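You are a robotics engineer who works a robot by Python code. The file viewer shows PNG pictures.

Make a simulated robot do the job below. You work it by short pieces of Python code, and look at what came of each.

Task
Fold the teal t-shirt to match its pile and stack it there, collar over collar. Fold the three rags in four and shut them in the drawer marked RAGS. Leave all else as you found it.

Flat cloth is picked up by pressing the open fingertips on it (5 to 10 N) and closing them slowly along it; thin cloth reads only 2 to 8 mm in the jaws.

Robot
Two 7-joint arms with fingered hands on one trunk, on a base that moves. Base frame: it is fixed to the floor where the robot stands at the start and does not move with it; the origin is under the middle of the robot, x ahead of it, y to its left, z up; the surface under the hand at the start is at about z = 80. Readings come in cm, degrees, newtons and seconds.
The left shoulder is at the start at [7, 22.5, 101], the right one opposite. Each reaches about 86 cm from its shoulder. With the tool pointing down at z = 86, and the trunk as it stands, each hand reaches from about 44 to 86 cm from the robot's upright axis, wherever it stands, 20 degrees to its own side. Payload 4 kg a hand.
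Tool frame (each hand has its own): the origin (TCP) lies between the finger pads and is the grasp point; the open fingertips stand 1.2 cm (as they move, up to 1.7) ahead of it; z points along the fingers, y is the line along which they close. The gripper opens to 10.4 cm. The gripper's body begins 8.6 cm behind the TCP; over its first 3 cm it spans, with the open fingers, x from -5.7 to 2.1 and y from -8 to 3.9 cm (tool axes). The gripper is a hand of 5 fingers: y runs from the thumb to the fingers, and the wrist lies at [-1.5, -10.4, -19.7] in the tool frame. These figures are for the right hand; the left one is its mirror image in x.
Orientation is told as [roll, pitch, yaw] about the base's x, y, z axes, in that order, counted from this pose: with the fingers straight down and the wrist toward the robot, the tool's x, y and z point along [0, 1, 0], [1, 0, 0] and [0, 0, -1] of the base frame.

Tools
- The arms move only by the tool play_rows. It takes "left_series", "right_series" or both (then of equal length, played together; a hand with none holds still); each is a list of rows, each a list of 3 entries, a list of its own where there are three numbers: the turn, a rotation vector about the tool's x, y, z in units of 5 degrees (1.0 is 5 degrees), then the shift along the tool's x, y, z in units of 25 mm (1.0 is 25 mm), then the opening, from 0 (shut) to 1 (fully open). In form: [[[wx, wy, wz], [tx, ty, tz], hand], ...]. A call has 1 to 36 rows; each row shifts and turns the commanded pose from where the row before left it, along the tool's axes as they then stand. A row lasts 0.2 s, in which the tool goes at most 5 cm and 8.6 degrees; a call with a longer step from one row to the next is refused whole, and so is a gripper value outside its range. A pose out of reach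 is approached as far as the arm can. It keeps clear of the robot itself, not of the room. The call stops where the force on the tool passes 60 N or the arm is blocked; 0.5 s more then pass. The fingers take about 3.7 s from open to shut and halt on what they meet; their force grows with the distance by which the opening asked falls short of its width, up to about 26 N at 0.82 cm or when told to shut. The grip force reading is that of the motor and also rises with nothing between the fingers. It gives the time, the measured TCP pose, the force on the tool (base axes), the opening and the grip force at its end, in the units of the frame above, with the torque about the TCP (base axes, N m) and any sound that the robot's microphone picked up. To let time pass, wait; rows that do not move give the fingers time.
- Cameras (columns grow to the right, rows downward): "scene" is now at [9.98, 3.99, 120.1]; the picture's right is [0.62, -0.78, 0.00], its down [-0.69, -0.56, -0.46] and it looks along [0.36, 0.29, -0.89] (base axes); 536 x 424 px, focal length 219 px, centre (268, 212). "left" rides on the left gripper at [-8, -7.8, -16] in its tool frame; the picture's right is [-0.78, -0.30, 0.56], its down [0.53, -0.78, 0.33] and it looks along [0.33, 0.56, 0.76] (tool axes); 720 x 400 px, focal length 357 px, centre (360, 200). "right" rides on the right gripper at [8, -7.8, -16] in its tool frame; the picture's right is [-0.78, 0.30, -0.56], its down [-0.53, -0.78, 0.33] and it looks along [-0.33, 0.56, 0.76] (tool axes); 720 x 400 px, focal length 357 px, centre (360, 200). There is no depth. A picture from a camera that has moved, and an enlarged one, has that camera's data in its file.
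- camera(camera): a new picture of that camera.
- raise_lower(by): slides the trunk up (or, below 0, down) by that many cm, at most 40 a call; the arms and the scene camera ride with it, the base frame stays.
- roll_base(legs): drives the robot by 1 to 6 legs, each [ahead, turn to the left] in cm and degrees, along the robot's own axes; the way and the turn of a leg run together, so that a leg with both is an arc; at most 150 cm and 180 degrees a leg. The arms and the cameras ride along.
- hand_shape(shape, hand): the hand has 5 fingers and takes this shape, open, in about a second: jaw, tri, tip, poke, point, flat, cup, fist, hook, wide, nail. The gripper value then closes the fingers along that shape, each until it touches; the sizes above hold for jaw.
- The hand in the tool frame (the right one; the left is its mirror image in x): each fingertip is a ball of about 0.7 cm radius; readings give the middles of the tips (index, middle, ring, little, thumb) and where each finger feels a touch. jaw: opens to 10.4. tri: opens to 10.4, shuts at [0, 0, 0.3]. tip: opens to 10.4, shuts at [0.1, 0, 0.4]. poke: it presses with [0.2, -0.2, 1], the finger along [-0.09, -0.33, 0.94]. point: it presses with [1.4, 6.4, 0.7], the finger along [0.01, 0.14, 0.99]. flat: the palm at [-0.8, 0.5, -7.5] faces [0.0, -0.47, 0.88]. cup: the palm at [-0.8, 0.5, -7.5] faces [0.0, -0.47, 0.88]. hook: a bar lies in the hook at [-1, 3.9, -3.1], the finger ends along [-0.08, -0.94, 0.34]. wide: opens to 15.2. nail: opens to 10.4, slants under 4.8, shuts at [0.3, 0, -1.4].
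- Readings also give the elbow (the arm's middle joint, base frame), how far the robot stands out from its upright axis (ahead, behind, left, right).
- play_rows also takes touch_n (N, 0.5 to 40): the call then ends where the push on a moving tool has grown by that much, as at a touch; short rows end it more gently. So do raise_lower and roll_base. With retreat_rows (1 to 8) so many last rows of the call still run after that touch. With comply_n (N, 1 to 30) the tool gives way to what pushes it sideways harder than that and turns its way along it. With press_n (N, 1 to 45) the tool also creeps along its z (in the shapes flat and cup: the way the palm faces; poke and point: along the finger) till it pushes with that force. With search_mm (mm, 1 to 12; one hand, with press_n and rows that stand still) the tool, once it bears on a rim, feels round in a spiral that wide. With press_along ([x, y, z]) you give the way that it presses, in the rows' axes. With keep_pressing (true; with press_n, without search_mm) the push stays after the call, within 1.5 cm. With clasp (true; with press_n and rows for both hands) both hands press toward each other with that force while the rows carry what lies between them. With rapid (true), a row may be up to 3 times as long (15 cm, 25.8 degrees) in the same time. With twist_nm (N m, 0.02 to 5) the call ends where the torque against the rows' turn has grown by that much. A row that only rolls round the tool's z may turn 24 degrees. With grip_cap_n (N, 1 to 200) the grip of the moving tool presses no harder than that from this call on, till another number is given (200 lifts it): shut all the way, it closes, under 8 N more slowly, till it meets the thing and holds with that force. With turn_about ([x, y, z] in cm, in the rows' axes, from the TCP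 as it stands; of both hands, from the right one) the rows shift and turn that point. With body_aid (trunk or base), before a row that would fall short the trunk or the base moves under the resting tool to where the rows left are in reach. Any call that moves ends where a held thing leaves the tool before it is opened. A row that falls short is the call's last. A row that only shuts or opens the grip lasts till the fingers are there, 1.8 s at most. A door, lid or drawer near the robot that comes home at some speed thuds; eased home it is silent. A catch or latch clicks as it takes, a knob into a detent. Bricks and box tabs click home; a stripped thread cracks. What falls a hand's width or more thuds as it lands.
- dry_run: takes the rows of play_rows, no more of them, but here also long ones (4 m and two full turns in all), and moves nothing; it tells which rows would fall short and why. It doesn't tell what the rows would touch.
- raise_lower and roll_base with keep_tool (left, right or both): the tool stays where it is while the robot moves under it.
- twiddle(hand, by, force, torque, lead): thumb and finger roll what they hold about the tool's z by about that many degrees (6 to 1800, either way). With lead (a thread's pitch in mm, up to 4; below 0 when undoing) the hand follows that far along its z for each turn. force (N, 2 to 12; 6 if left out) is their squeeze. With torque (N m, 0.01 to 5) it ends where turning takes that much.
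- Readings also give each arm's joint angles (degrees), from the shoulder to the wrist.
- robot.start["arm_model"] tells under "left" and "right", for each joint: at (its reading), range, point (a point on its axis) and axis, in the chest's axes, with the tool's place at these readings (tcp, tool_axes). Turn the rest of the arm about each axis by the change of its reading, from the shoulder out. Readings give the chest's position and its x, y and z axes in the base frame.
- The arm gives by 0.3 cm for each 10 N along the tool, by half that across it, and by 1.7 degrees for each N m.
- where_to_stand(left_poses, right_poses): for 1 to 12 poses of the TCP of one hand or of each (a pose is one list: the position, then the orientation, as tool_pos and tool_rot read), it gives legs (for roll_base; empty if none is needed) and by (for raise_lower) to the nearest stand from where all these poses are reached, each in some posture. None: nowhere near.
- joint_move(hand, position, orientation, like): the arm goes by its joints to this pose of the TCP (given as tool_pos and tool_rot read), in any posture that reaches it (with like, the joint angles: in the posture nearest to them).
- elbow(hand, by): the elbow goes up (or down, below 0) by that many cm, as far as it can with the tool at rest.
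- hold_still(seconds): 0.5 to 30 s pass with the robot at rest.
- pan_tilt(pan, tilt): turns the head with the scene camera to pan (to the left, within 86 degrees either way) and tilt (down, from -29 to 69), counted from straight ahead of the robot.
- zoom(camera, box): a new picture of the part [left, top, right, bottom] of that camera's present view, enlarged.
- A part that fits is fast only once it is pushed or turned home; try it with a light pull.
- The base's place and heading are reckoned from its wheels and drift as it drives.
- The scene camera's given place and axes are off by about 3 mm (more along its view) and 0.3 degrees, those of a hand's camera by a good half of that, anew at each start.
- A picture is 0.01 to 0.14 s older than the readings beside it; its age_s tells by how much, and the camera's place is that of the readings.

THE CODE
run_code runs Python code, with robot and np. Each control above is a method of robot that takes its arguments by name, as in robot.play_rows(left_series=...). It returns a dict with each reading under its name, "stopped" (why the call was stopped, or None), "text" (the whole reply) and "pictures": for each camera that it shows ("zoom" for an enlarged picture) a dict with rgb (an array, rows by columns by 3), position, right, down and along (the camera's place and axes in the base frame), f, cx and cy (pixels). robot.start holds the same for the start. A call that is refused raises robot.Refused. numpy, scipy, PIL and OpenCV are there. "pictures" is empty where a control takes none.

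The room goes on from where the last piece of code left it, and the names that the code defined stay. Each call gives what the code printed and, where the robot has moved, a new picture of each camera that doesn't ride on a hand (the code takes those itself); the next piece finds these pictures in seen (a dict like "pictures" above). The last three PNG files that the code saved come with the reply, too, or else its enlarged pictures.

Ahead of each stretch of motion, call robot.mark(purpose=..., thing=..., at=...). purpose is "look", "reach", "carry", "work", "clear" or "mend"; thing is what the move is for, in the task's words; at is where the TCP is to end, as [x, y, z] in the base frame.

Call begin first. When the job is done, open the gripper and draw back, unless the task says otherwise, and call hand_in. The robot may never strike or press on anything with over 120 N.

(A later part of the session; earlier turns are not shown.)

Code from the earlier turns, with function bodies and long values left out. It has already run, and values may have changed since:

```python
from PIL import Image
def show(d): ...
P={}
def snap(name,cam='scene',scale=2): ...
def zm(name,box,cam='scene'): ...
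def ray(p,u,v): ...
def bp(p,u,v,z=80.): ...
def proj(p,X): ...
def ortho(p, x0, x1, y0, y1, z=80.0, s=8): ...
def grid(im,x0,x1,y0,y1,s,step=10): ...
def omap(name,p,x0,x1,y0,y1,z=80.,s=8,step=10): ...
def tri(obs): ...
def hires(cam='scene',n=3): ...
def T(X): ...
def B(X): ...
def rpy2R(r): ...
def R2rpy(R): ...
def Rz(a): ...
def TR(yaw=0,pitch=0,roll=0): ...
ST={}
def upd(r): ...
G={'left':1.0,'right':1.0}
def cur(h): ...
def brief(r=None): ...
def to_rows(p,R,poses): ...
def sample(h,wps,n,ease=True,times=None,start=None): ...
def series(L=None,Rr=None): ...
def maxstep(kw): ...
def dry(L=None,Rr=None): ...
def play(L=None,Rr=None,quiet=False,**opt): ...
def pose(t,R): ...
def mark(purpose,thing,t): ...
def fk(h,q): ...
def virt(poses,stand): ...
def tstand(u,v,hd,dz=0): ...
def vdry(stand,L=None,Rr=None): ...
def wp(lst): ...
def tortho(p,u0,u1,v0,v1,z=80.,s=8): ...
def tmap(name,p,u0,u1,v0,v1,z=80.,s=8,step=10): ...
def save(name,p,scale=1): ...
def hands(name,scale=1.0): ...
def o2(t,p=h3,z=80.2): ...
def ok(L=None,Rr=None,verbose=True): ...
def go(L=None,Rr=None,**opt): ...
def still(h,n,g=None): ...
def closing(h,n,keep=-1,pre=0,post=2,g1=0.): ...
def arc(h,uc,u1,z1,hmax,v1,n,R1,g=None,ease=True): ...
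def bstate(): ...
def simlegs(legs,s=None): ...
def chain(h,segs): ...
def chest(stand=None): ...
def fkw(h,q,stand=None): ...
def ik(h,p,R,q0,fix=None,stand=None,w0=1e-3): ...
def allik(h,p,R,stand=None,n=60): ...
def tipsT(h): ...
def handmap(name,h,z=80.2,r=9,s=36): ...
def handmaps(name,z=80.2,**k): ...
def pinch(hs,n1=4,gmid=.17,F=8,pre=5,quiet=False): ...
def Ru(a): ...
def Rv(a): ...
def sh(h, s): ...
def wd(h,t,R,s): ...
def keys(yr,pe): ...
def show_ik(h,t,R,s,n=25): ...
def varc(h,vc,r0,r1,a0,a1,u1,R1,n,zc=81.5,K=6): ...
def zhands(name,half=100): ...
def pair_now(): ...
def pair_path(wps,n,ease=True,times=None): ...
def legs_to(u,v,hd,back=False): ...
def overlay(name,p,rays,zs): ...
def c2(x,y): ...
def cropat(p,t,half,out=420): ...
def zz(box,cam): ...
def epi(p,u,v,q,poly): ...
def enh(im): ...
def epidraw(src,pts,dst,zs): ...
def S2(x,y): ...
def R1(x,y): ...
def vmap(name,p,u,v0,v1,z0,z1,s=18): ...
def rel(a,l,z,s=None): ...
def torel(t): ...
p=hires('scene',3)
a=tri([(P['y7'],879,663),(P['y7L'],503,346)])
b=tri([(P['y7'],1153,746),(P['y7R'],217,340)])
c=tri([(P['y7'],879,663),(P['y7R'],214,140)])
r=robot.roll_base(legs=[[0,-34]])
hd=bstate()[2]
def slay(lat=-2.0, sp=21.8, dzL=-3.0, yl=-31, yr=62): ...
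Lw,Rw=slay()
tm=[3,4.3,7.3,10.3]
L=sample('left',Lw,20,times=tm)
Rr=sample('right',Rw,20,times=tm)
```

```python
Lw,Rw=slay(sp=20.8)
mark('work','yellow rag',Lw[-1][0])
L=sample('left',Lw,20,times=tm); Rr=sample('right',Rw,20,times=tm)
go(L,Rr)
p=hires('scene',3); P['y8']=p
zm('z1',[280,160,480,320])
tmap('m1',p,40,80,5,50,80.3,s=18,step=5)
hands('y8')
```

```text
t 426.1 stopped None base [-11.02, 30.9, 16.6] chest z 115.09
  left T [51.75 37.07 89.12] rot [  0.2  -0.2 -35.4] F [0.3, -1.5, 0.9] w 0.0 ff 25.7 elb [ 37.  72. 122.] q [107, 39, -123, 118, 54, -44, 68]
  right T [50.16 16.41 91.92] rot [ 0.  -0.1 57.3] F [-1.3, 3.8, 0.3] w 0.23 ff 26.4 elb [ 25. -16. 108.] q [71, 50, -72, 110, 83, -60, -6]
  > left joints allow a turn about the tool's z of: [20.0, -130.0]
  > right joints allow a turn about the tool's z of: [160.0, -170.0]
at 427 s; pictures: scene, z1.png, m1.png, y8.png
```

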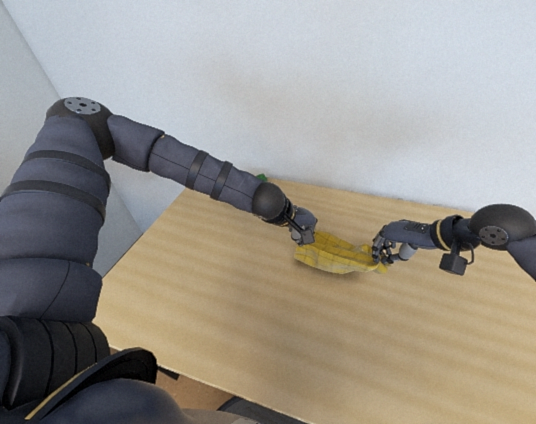

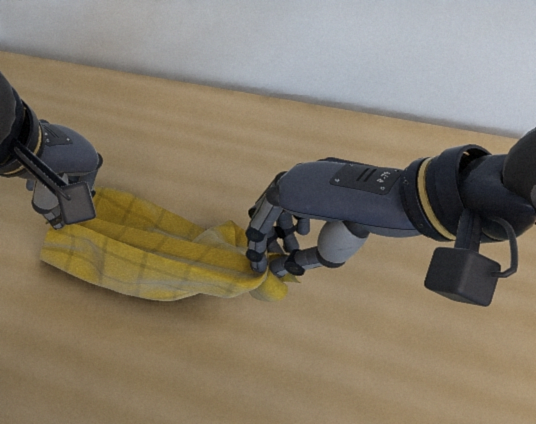

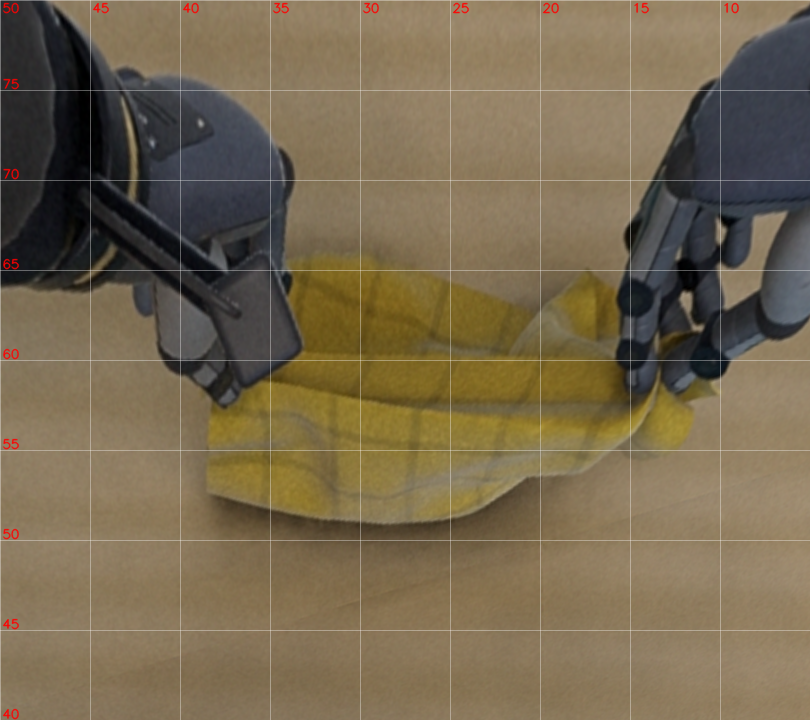

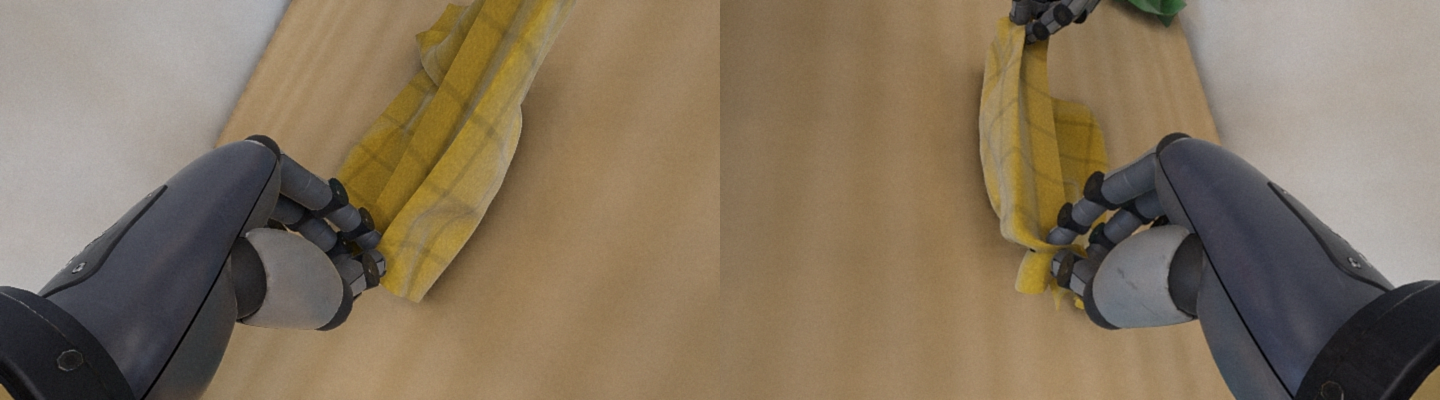

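```python
Image.fromarray(zz([340,0,560,150],'left')['rgb']).save('h2.png')
Image.fromarray(zz([230,60,450,330],'right')['rgb']).save('h3.png')
zm('z1',[330,220,410,290])
```

```text
at 430 s; pictures: h2.png, h3.png, z1.png
```

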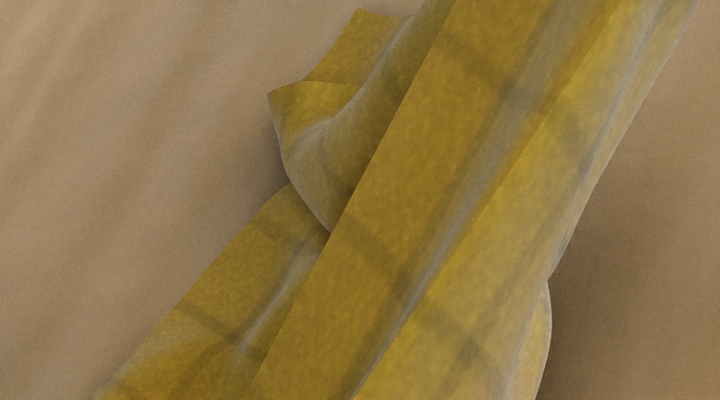

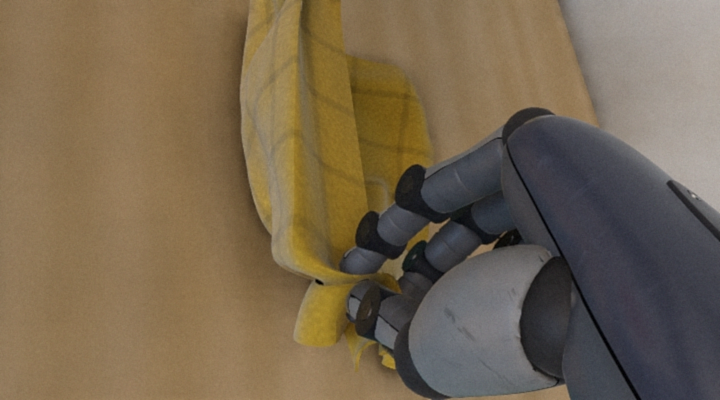

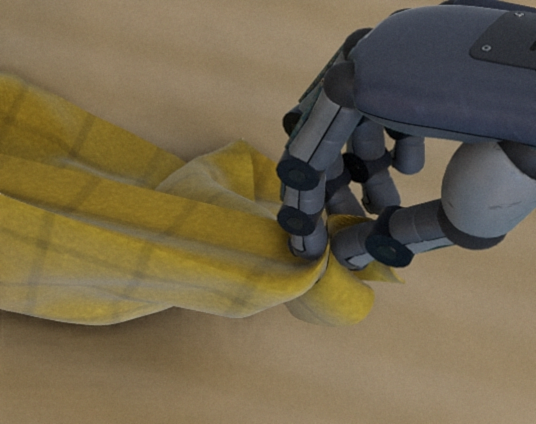

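```python
mark('work','yellow rag',[58.2,36.6,82.2])
L=sample('left',[([54.5,36.9,87.6],TR(-35,0),0),([57.2,36.7,84.8],TR(-35,0),0),([58.0,36.6,82.4],TR(-35,0),0)],9,times=[1,2,3])
Rr=sample('right',[([54.8,16.2,90.3],TR(66,0),0),([58.7,16.0,86.6],TR(76,2),0),([60.0,15.9,83.0],TR(82,4),0)],9,times=[1,2,3])
go(L,Rr)
p=hires('scene',3); P['y9']=p
zm('z1',[290,200,430,310])
tmap('m1',p,40,80,5,50,80.8,s=18,step=5)
hands('y9')
```

```text
t 432.0 stopped None base [-11.02, 30.9, 16.6] chest z 115.25
  left T [57.92 36.54 82.32] rot [ -0.2   0.1 -35.4] F [0.1, -1.8, 0.4] w 0.0 ff 26.3 elb [ 40.  68. 118.] q [97, 33, -124, 100, 53, -34, 63]
  right T [59.89 15.84 83.09] rot [ 0.1 -3.9 82. ] F [-0.9, 3.9, -0.1] w 0.23 ff 26.3 elb [ 31.  -8. 104.] q [65, 31, -68, 66, 103, -68, -64]
  > left joints allow a turn about the tool's z of: [10.0, -150.0]
  > right joints allow a turn about the tool's z of: [230.0, -50.0]
at 432 s; pictures: scene, z1.png, m1.png, y9.png
```

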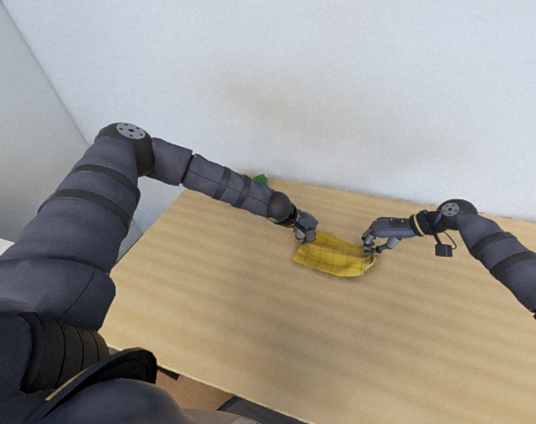

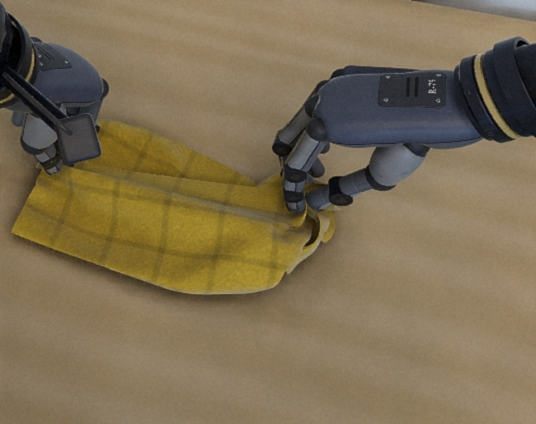

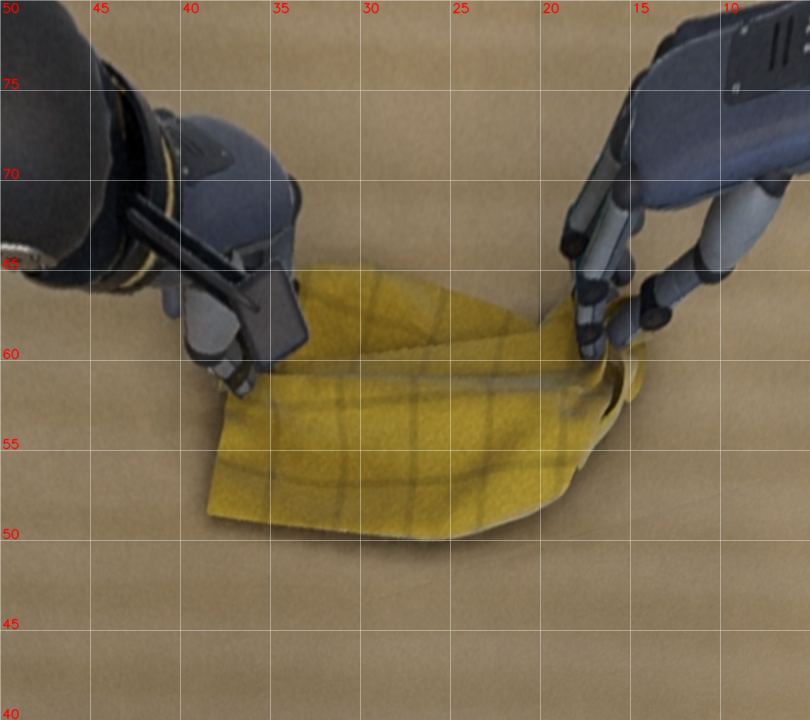

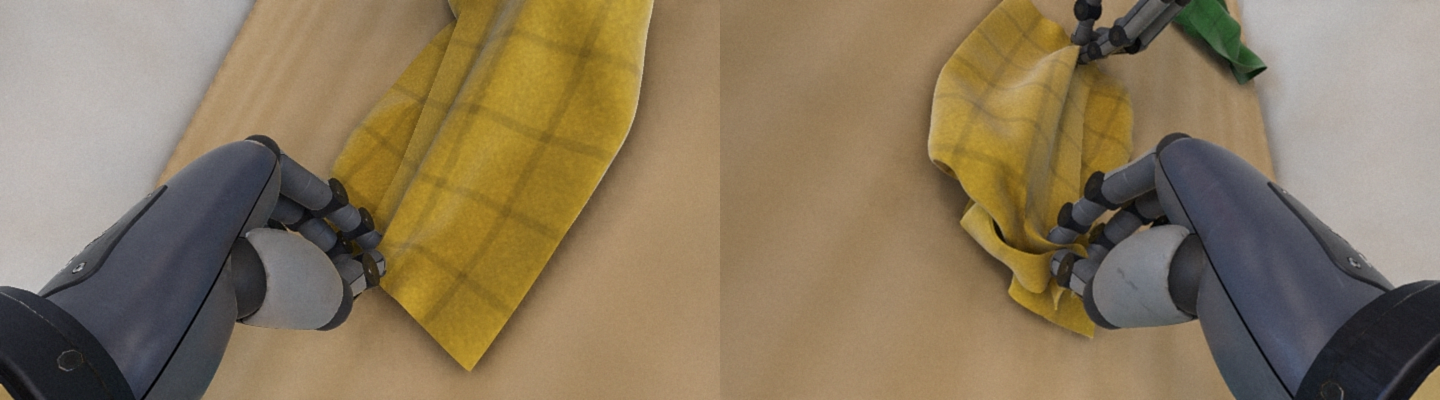

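```python
mark('work','yellow rag',[60.5,35.6,81.5])
L=sample('left',[([57.95,36.55,81.8],TR(-35,0),0)],2); Rr=sample('right',[([59.8,15.7,82.0],TR(82,5),0)],2)
L=L+[L[-1]]*3; Rr=Rr+[Rr[-1]]*3
play(L,Rr,press_n=5,keep_pressing=True)
tl=T(cur('left')[0]); tr=T(cur('right')[0])
L=sample('left',[(tl+[2.6,-0.7,0],TR(-20,-1),.5)],9,ease=False)
Rr=sample('right',[(tr+[-1.0,-3.2,0],TR(80,9),.5)],9,ease=False)
L=L+[L[-1]]*2; Rr=Rr+[Rr[-1]]*2
print(ok(L,Rr))
play(L,Rr,press_n=5)
p=hires('scene',3); P['y10']=p
zm('z1',[290,200,430,310])
tmap('m1',p,40,80,5,50,80.8,s=18,step=5)
hands('y10'); print(tipsT('left'),tipsT('right'))
```

```text
t 433.5 stopped None base [-11.02, 30.9, 16.6] chest z 115.26
  left T [57.99 36.51 81.54] rot [ -0.2  -0.3 -34.9] F [1.0, -3.1, 4.7] w 0.0 ff 26.2 elb [ 40.  68. 117.] q [96, 33, -123, 100, 51, -34, 64]
  right T [59.82 15.83 81.43] rot [-0.1 -5.1 81.9] F [0.1, 3.5, 5.7] w 0.23 ff 25.9 elb [ 31.  -8. 102.] q [63, 30, -67, 64, 103, -66, -66]
  > left_mean force: [0.57, -2.63, 4.38]
  > left_still pressing with: 5
  > right_mean force: [-0.47, 3.07, 3.32]
  > right_still pressing with: 5
  > left joints allow a turn about the tool's z of: [10.0, -150.0]
  > right joints allow a turn about the tool's z of: [220.0, -50.0]
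True
t 436.2 stopped None base [-11.02, 30.9, 16.6] chest z 115.25
  left T [60.75 35.81 81.44] rot [  0.3   0.7 -19.7] F [0.9, 0.5, 5.4] w 4.19 ff 4.9 elb [ 41.  66. 116.] q [93, 28, -119, 95, 50, -45, 76]
  right T [58.81 12.33 81.45] rot [ 0.  -8.6 80.3] F [0.7, 0.0, 2.6] w 3.21 ff 4.5 elb [ 29. -10. 102.] q [59, 36, -63, 67, 107, -67, -70]
  > left_mean force: [-0.64, -0.12, 5.24]
  > right_mean force: [-0.16, 1.94, 5.8]
  > left joints allow a turn about the tool's z of: [20.0, -140.0]
  > right joints allow a turn about the tool's z of: [230.0, -70.0]
[[63.32 34.24 80.96]
 [64.25 35.78 81.16]
 [64.59 37.3  81.45]
 [65.37 38.71 82.69]
 [59.39 36.25 81.5 ]] [[58.55 14.09 81.45]
 [60.22 14.38 81.48]
 [61.88 13.86 81.8 ]
 [63.28 13.6  83.01]
 [58.35 10.75 81.07]]
at 437 s; pictures: scene, z1.png, m1.png, y10.png
```

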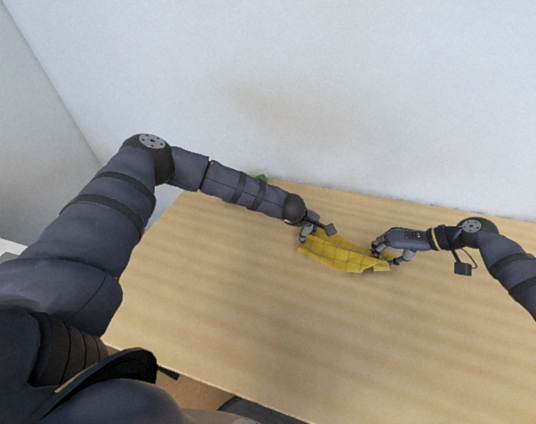

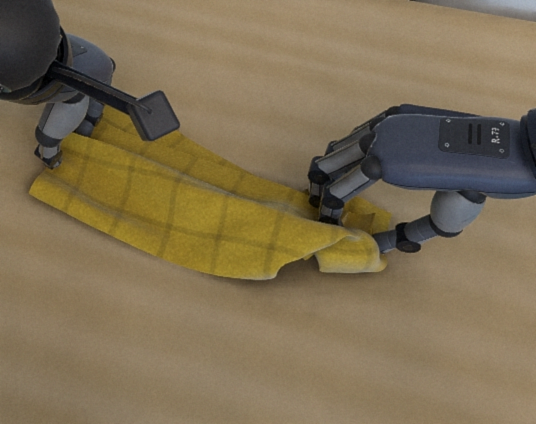

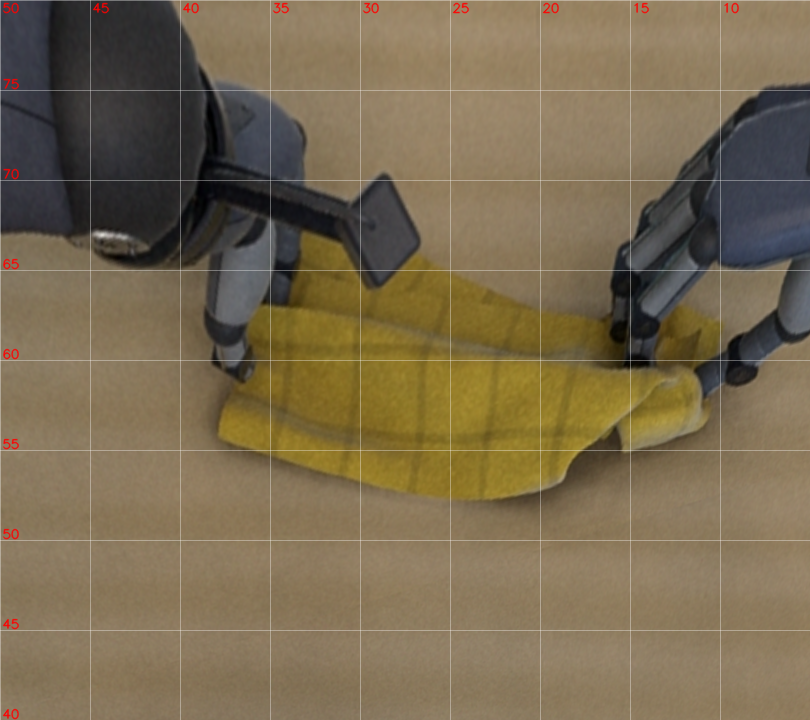

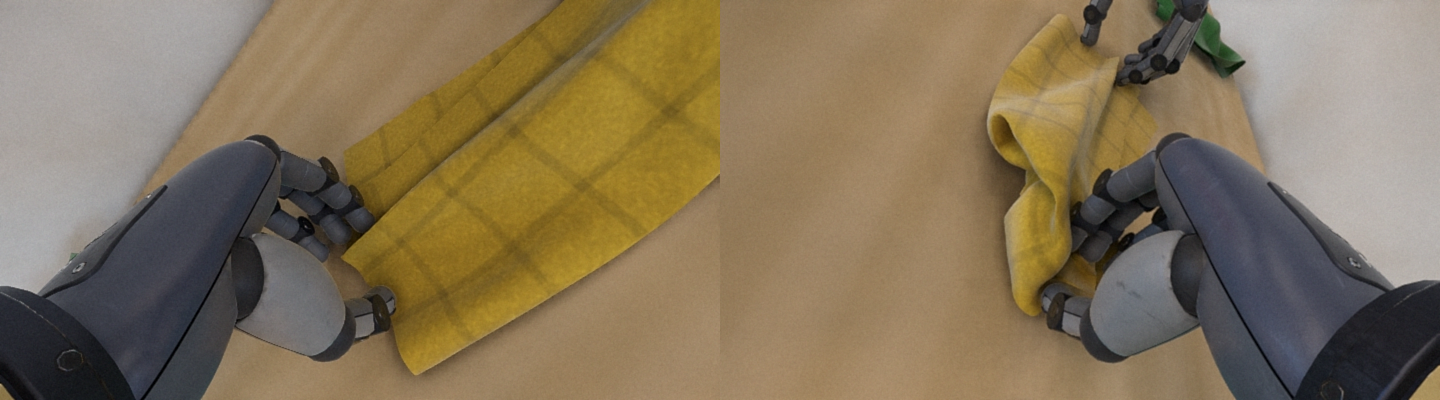

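```python
mark('mend','yellow rag',[60,41,88])
L=sample('left',[([60.7,36.2,85],TR(-20,0),.5),([59,41,89],TR(-25,2),.5)],5)
Rr=sample('right',[([58.8,12,85],TR(78,6),.5),([57,6,89],TR(70,3),.5)],5)
go(L,Rr)
p=hires('scene',3); P['y11']=p
a=zm('z1',[290,205,410,300]); Image.fromarray(a['rgb']).resize((1072,848),Image.LANCZOS).save('z1.png')
tmap('m1',a,45,75,3,45,80.8,s=24,step=5)
hands('y11')
```

```text
t 438.3 stopped None base [-11.02, 30.9, 16.6] chest z 115.31
  left T [58.84 41.11 88.63] rot [ -0.2  -1.3 -25. ] F [-0.2, -0.4, -1.0] w 5.13 ff 0.1 elb [ 37.  73. 120.] q [103, 41, -120, 107, 56, -43, 65]
  right T [57.    6.13 88.84] rot [ 0.  -3.3 70.2] F [0.8, 1.2, 0.0] w 5.07 ff 0.1 elb [ 25. -15. 106.] q [64, 48, -62, 81, 103, -68, -52]
  > left joints allow a turn about the tool's z of: [20.0, -140.0]
  > right joints allow a turn about the tool's z of: [210.0, -120.0]
at 438 s; pictures: scene, z1.png, m1.png, y11.png
```

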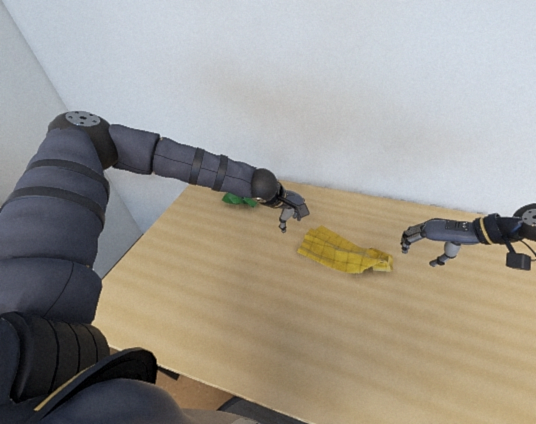

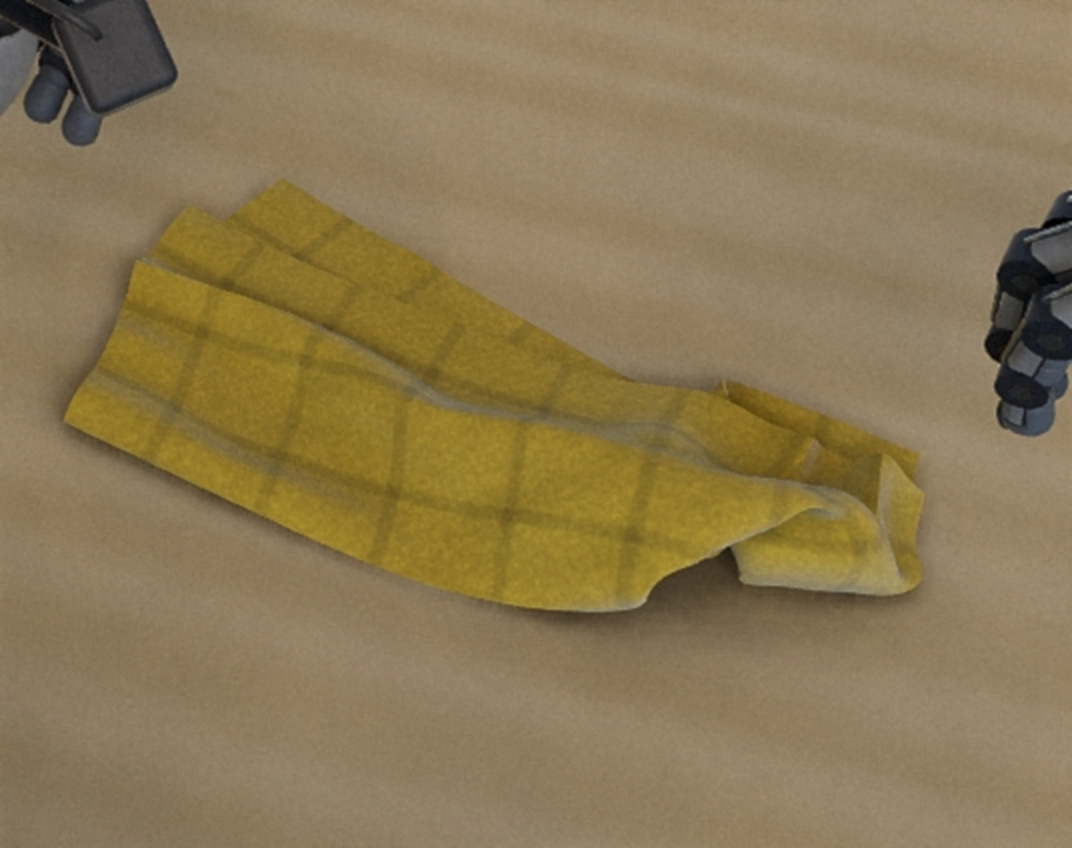

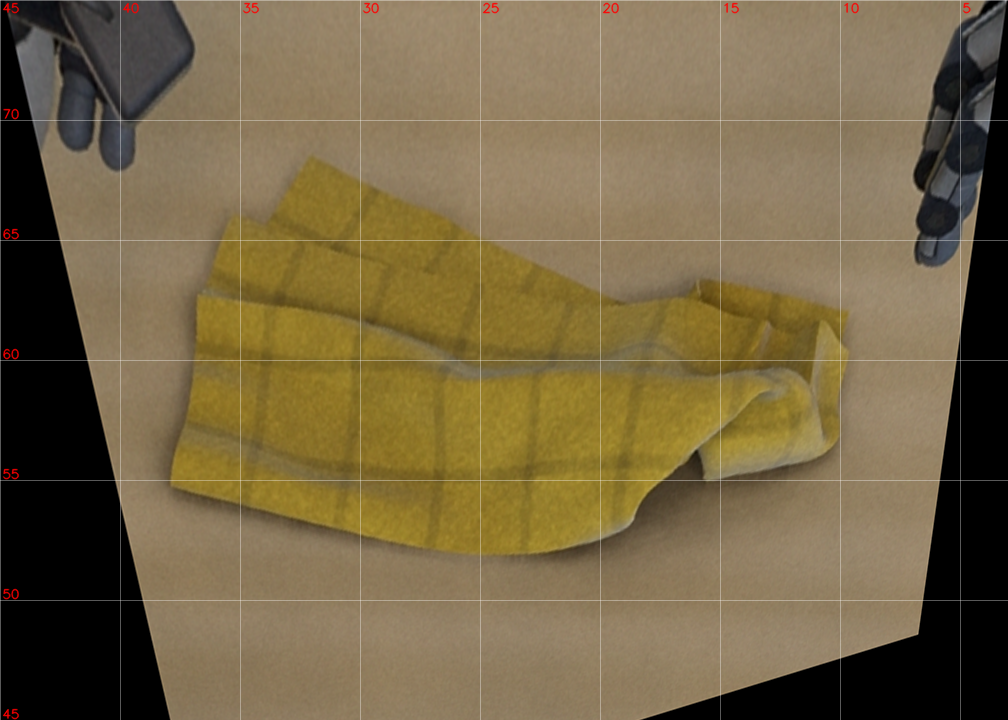

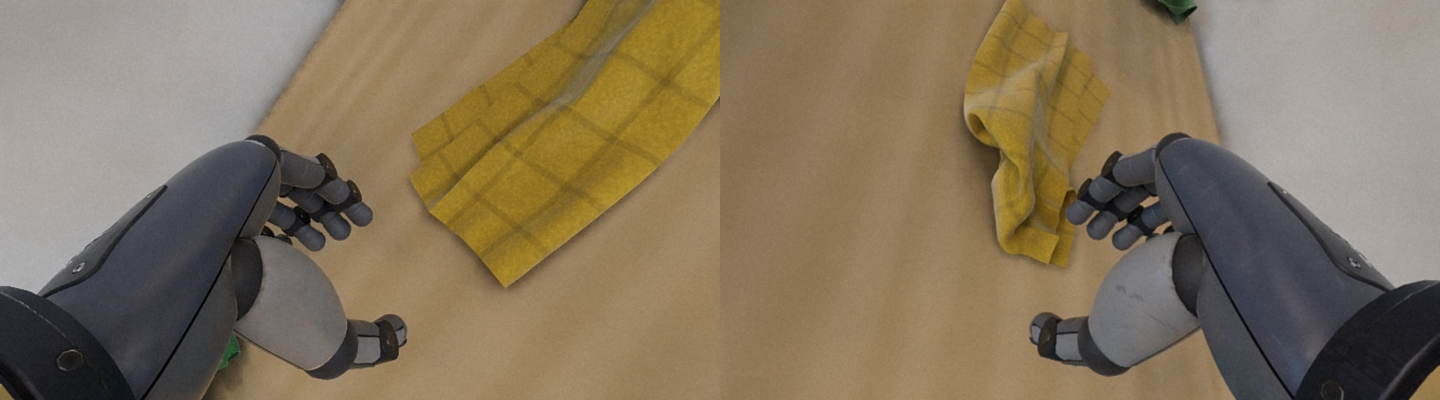

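```python
a=zm('z1',[362,240,402,280]); b=zz([260,170,380,280],'right'); P['ya']=a; P['yb']=b
Image.fromarray(b['rgb']).save('h2.png')
```

```text
at 438 s; pictures: z1.png, h2.png
```

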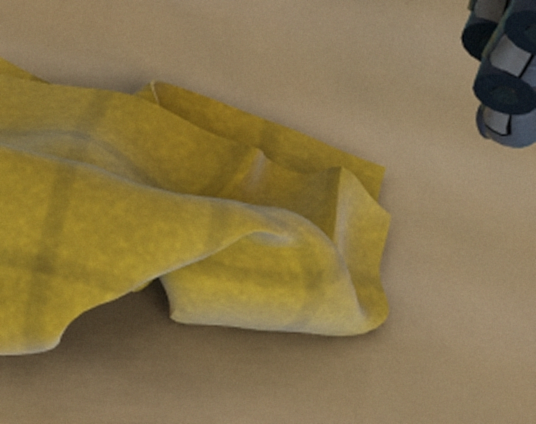

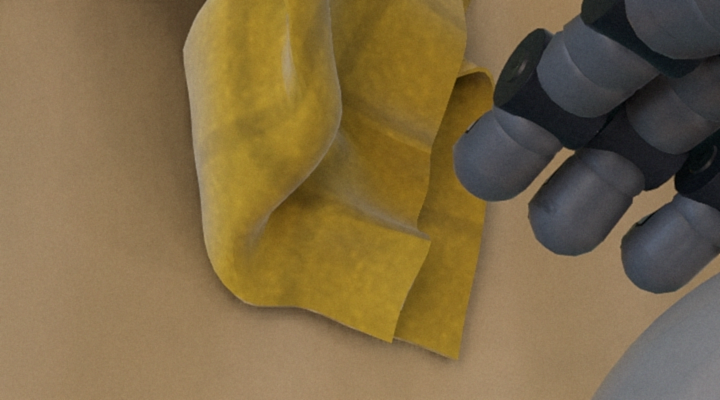

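```python
for nm,(x1,y1,x2,y2) in dict(upper=(392,214,393,342),lower=(385,168,458,359),ridge=(341,167,431,240),r2=(258,148,431,150),tip=(154,81,488,75),crease=(375,332,245,304)).items():
    X,e=tri([(P['ya'],x1,y1),(P['yb'],x2,y2)]); print(nm,T(X).round(2),e)
```

```text
upper [60.94  9.11 79.78] [array([1.3, 9. ]), array([10.9, -2.8])]
lower [62.82  9.05 79.53] [array([0.7, 8. ]), array([ 9.7, -2.1])]
ridge [60.94 11.04 81.32] [array([0.7, 8.4]), array([10.3, -2.2])]
r2 [60.94 13.26 81.3 ] [array([0.5, 8.7]), array([10.4, -2.1])]
tip [62.84 15.93 80.95] [array([-0.1,  9.3]), array([10.8, -1.8])]
crease [57.5   9.59 78.97] [array([0.9, 3.3]), array([ 4.1, -1.1])]
at 438 s; pictures: none, as the robot has not moved
```

```python
print(T(bp(P['yb'],431,240,81.9)),T(bp(P['yb'],393,342,80.4)),T(bp(P['yb'],458,359,80.15)))
mark('mend','yellow rag',[59.6,10.4,81.5])
Rr=sample('right',[([59.2,9.8,85.5],TR(83,1),.33),([59.5,10.3,83.2],TR(86,0),.31)],6)
go(None,Rr)
handmap('h1','right',81.0)
Image.fromarray(zz([250,170,430,370],'right')['rgb']).save('h2.png')
zm('z1',[355,230,415,285]); print(tipsT('right'))
```

```text
[60.32 10.67 81.9 ] [60.3   8.79 80.4 ] [62.15  8.75 80.15]
t 440.0 stopped None base [-11.02, 30.9, 16.6] chest z 115.3
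  left T [58.85 41.07 88.61] rot [ -0.2  -1.2 -25. ] F [-0.1, -0.7, 0.1] w 5.13 ff 0.0 elb [ 37.  73. 120.] q [103, 41, -120, 107, 56, -43, 65]
  right T [59.51 10.24 83.2 ] rot [ 0.1  0.  85.7] F [-1.4, 1.8, 0.1] w 3.03 ff 0.0 elb [ 31.  -9. 104.] q [66, 34, -66, 63, 102, -75, -70]
  > right joints allow a turn about the tool's z of: [240.0, -50.0]
[[59.06 12.46 82.87]
 [60.79 12.4  82.8 ]
 [62.54 12.46 83.23]
 [63.93 12.49 84.34]
 [59.37  8.23 82.99]]
at 440 s; pictures: scene, h1.png, h2.png, z1.png
```

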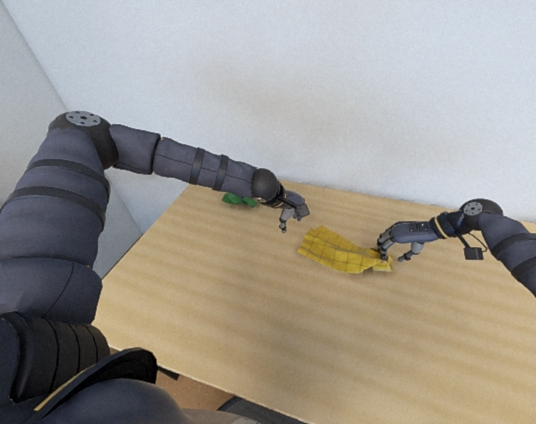

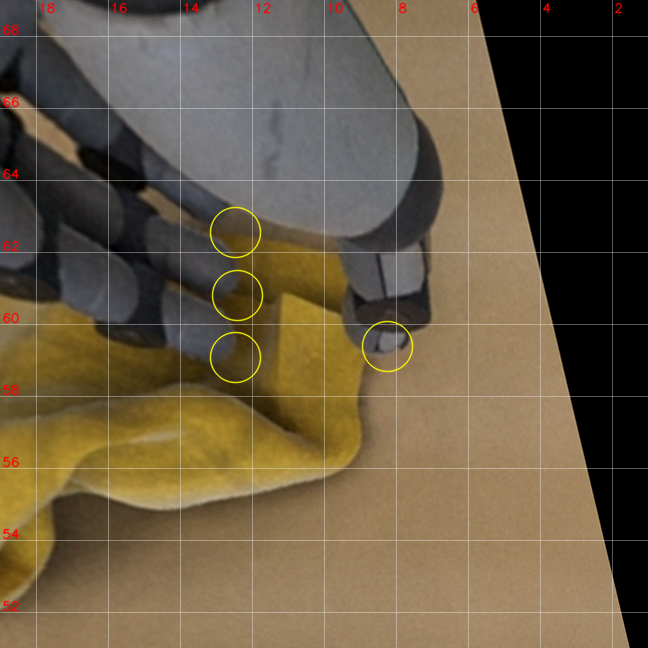

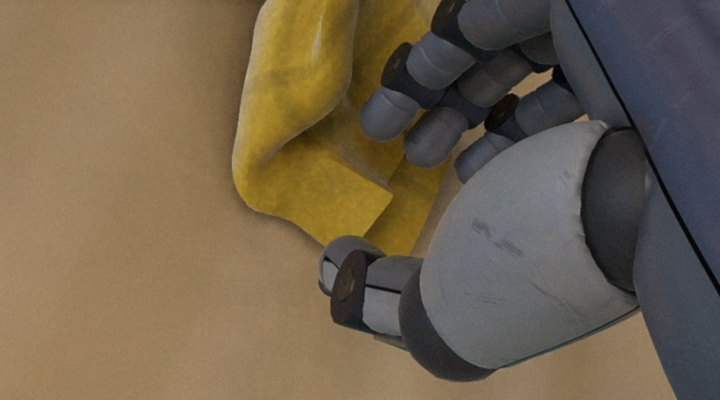

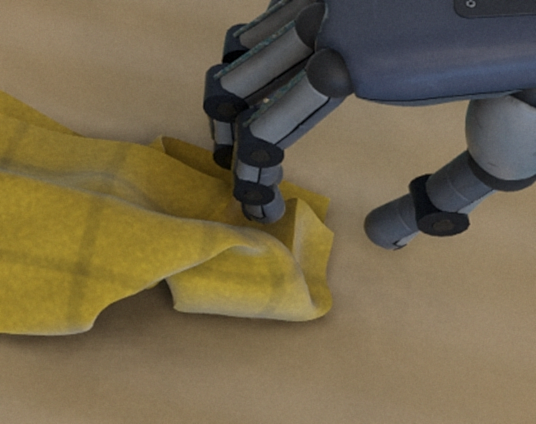

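```python
Rr=chain('right',[([([59.1,10.3,81.45],None,.31)],3),([([59.1,10.3,81.45],None,0.)],6),([([59.1,10.3,81.45],None,0.)],2)])
go(None,Rr)
Image.fromarray(zz([250,170,430,370],'right')['rgb']).save('h2.png')
zm('z1',[355,230,415,285]); print(ST['right_fingertips'])
```

```text
t 444.0 stopped stopped in row 11 (right hand): the held thing left the tool; the commanded pose is now the measured one base [-11.02, 30.9, 16.6] chest z 115.3
  left T [58.87 41.08 88.61] rot [ -0.2  -1.2 -25. ] F [-0.2, -0.6, 0.1] w 5.13 ff 0.1 elb [ 37.  73. 120.] q [103, 41, -120, 107, 56, -43, 65]
  right T [59.11 10.36 81.47] rot [ 0.   0.  85.6] F [0.0, 1.5, 0.6] w 0.3 ff 0.0 elb [ 30.  -9. 103.] q [64, 34, -66, 63, 102, -73, -71]
  > left_mean force: [-0.1, -0.72, 0.03]
  > right_mean force: [-0.07, 1.7, 0.34]
  > right joints allow a turn about the tool's z of: [240.0, -50.0]
  > stopped in row 11 (right hand): the held thing left the tool; the commanded pose is now the measured one
[[0.71, 1.11, 0.35], [-1.09, 0.7, 0.32], [-2.79, 0.52, 0.16], [-4.29, 0.83, -1.17], [0.02, 0.28, 0.04]]
at 444 s; pictures: scene, h2.png, z1.png
```

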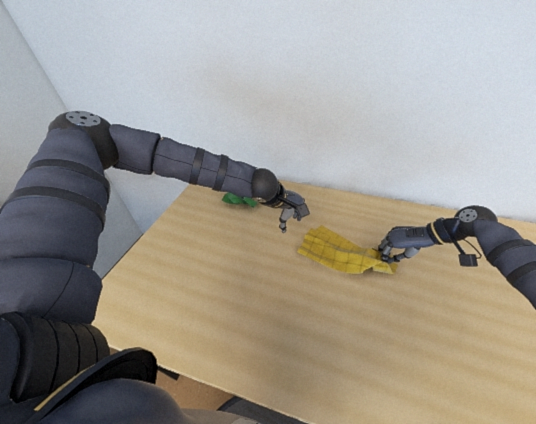

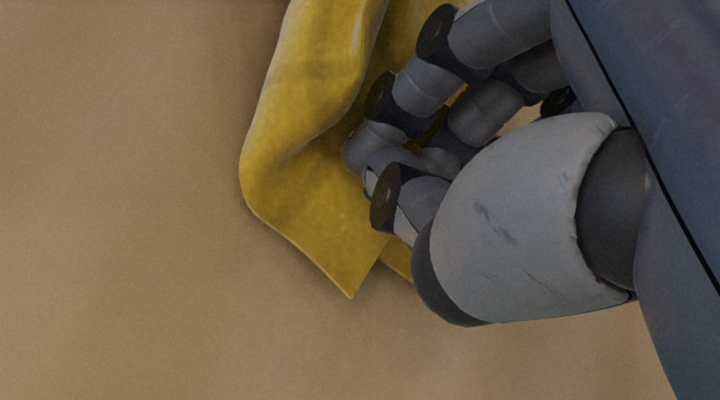

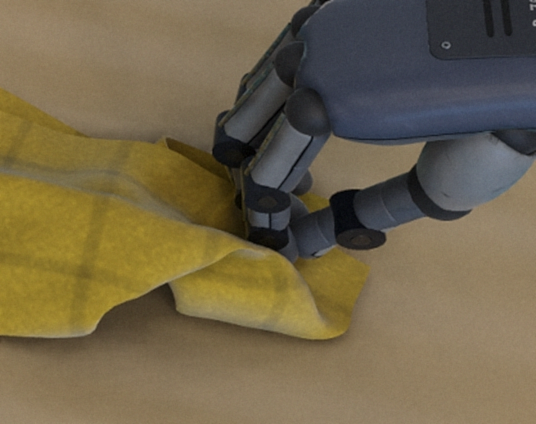

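```python
G['right']=0.03
Rr=chain('right',[([([59.1,10.1,83.4],None,.05)],2),([([59.0,8.8,84.0],TR(86,4),.44)],6)])
go(None,Rr)
handmap('h1','right',80.6)
a=zm('z1',[362,235,412,285]); b=zz([250,170,430,370],'right'); P['ya']=a; P['yb']=b
Image.fromarray(b['rgb']).save('h2.png'); print(tipsT('right'))
```

```text
t 446.8 stopped None base [-11.02, 30.9, 16.6] chest z 115.3
  left T [58.87 41.08 88.61] rot [ -0.2  -1.2 -25. ] F [-0.2, -0.7, -1.0] w 5.13 ff 0.0 elb [ 37.  73. 120.] q [103, 41, -120, 107, 56, -43, 65]
  right T [58.98  8.9  84.  ] rot [-0.1 -4.  85.9] F [0.8, 1.7, -0.6] w 4.36 ff 0.1 elb [ 29. -10. 104.] q [64, 36, -63, 63, 106, -76, -74]
  > right joints allow a turn about the tool's z of: [240.0, -60.0]
[[58.59 11.95 83.83]
 [60.24 11.81 83.83]
 [61.93 11.61 84.21]
 [63.53 11.67 85.4 ]
 [58.84  5.91 83.49]]
at 447 s; pictures: scene, h1.png, z1.png, h2.png
```

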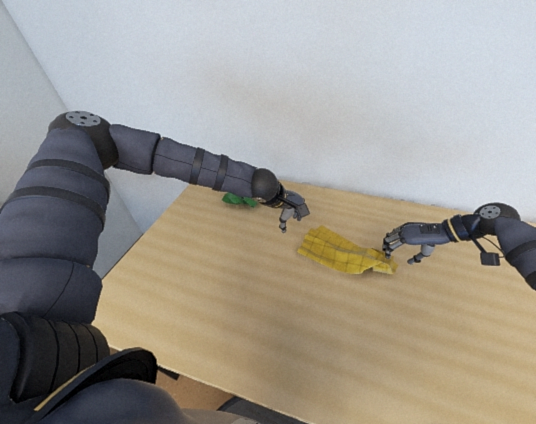

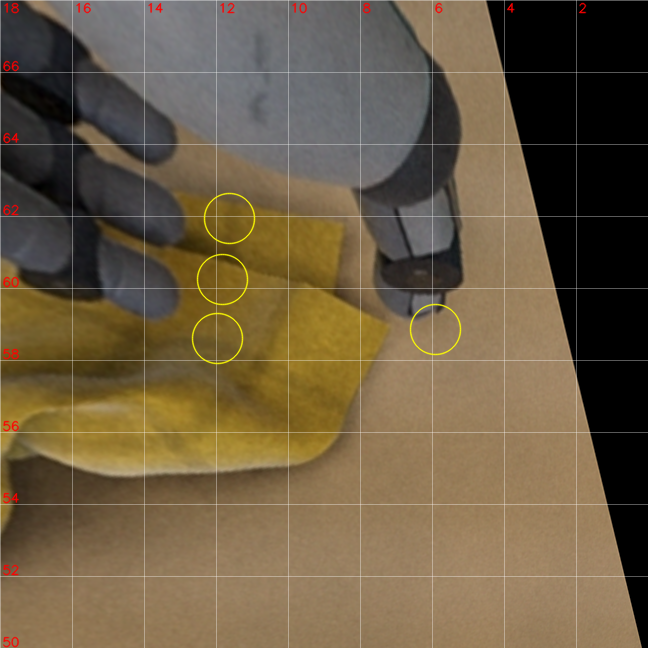

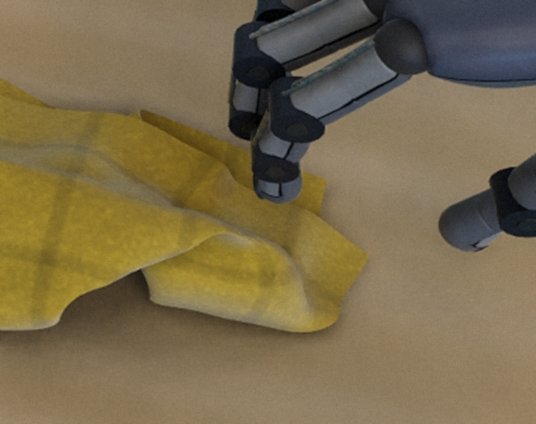

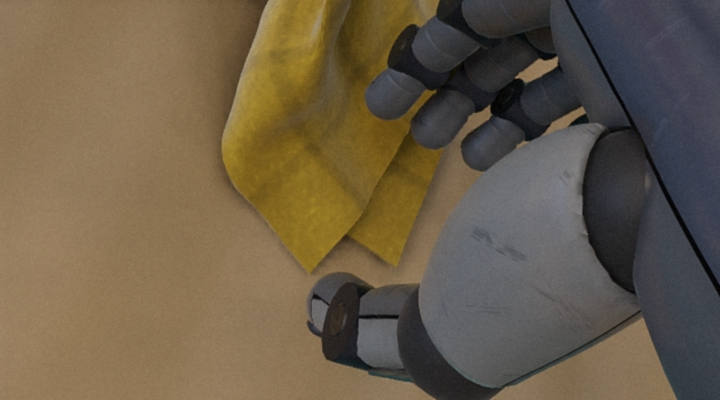

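```python
Rr=sample('right',[([58.3,9.7,82.1],TR(72,3),.44)],3)
go(None,Rr,quiet=True)
play(None,still('right',5),press_n=7,keep_pressing=True,quiet=True)
print(T(cur('right')[0]),ST['right_force'],ST['right_fingertips'])
b0=zz([250,170,430,370],'right')
play(None,closing('right',4,-0.6,post=0,g1=.26),press_n=7,keep_pressing=True,quiet=True)
print(T(cur('right')[0]),ST['right_force'],ST['right_fingertips'])
b=zz([250,170,430,370],'right'); Image.fromarray(np.hstack([b0['rgb'],b['rgb']])).save('h2.png')
a=zm('z1',[362,235,412,285])
```

```text
[58.31  9.78 81.35] [-0.2, 0.7, 1.3] [[0.61, 2.99, 0.38], [-1.05, 2.97, 0.38], [-2.75, 2.92, 0.0], [-4.34, 3.17, -1.17], [-0.03, -3.03, 0.33]]
[57.96  8.64 81.12] [0.6, 2.6, 5.2] [[0.66, 1.44, 0.19], [-1.09, 1.6, 0.29], [-2.73, 1.5, 0.01], [-4.29, 1.63, -1.22], [0.09, -0.46, -0.17]]
at 451 s; pictures: scene, h2.png, z1.png
```

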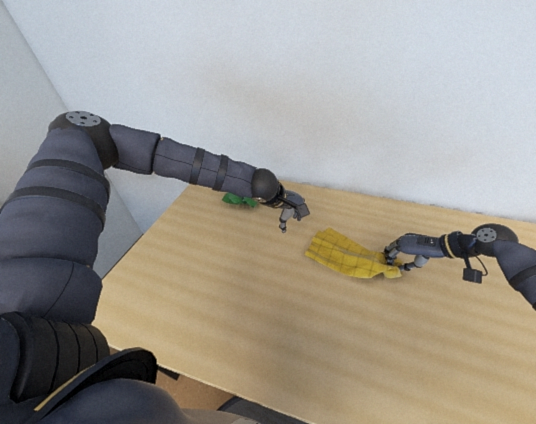

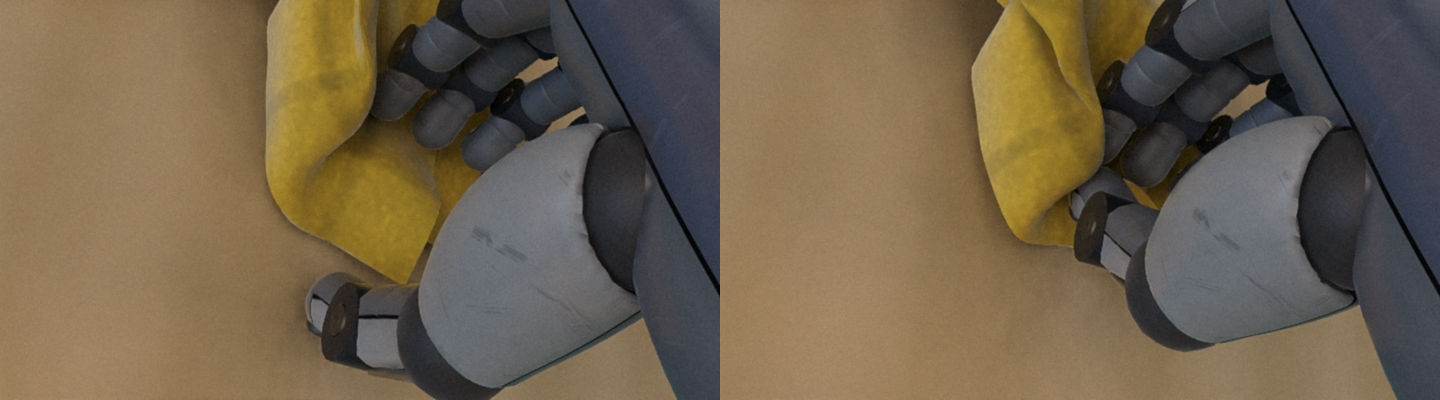

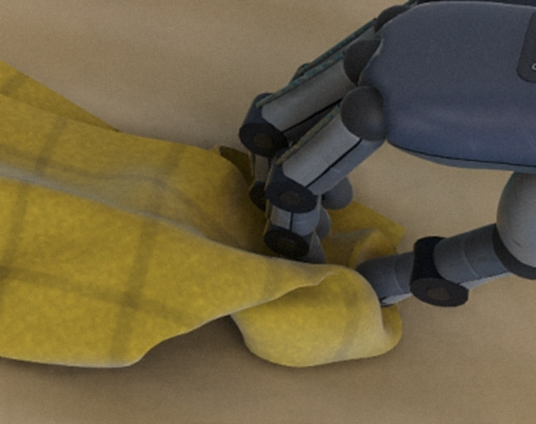

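```python
play(None,closing('right',3,0,post=2,g1=0),press_n=7,quiet=True)
print(T(cur('right')[0]),ST['right_force'],ST['right_fingertips'],ST['right_gripper_width'])
b0=zz([250,170,430,370],'right')
mark('mend','yellow rag',[56,14,124])
Rr=sample('right',[([58,9.5,90],TR(70,3),0)],4)
go(None,Rr)
b=zz([220,130,460,400],'right'); Image.fromarray(np.hstack([b0['rgb'],b['rgb']])).save('h2.png')
a=zm('z1',[330,195,440,295]); print(ST['right_fingertips'])
```

```text
[58.    8.47 81.23] [1.5, 2.2, 7.5] [[0.83, 1.08, 0.31], [-0.97, 1.12, 0.26], [-2.72, 0.58, 0.01], [-4.16, 0.93, -1.2], [0.18, -0.36, 0.03]] 0.77
t 453.8 stopped None base [-11.02, 30.9, 16.6] chest z 115.3
  left T [58.87 41.09 88.61] rot [ -0.2  -1.2 -25. ] F [-0.9, 0.3, -0.5] w 5.13 ff 0.1 elb [ 37.  73. 120.] q [103, 41, -120, 107, 56, -43, 65]
  right T [57.95  9.64 89.63] rot [ 0.2 -2.6 70.4] F [0.1, 1.4, -0.5] w 0.24 ff 25.9 elb [ 27. -14. 106.] q [65, 43, -61, 80, 99, -70, -47]
  > right joints allow a turn about the tool's z of: [210.0, -120.0]
[[0.43, 1.16, 0.38], [-1.09, 1.02, 0.5], [-2.67, 0.39, 0.02], [-4.15, 0.47, -1.16], [-0.19, 0.01, 0.04]]
at 454 s; pictures: scene, h2.png, z1.png
```

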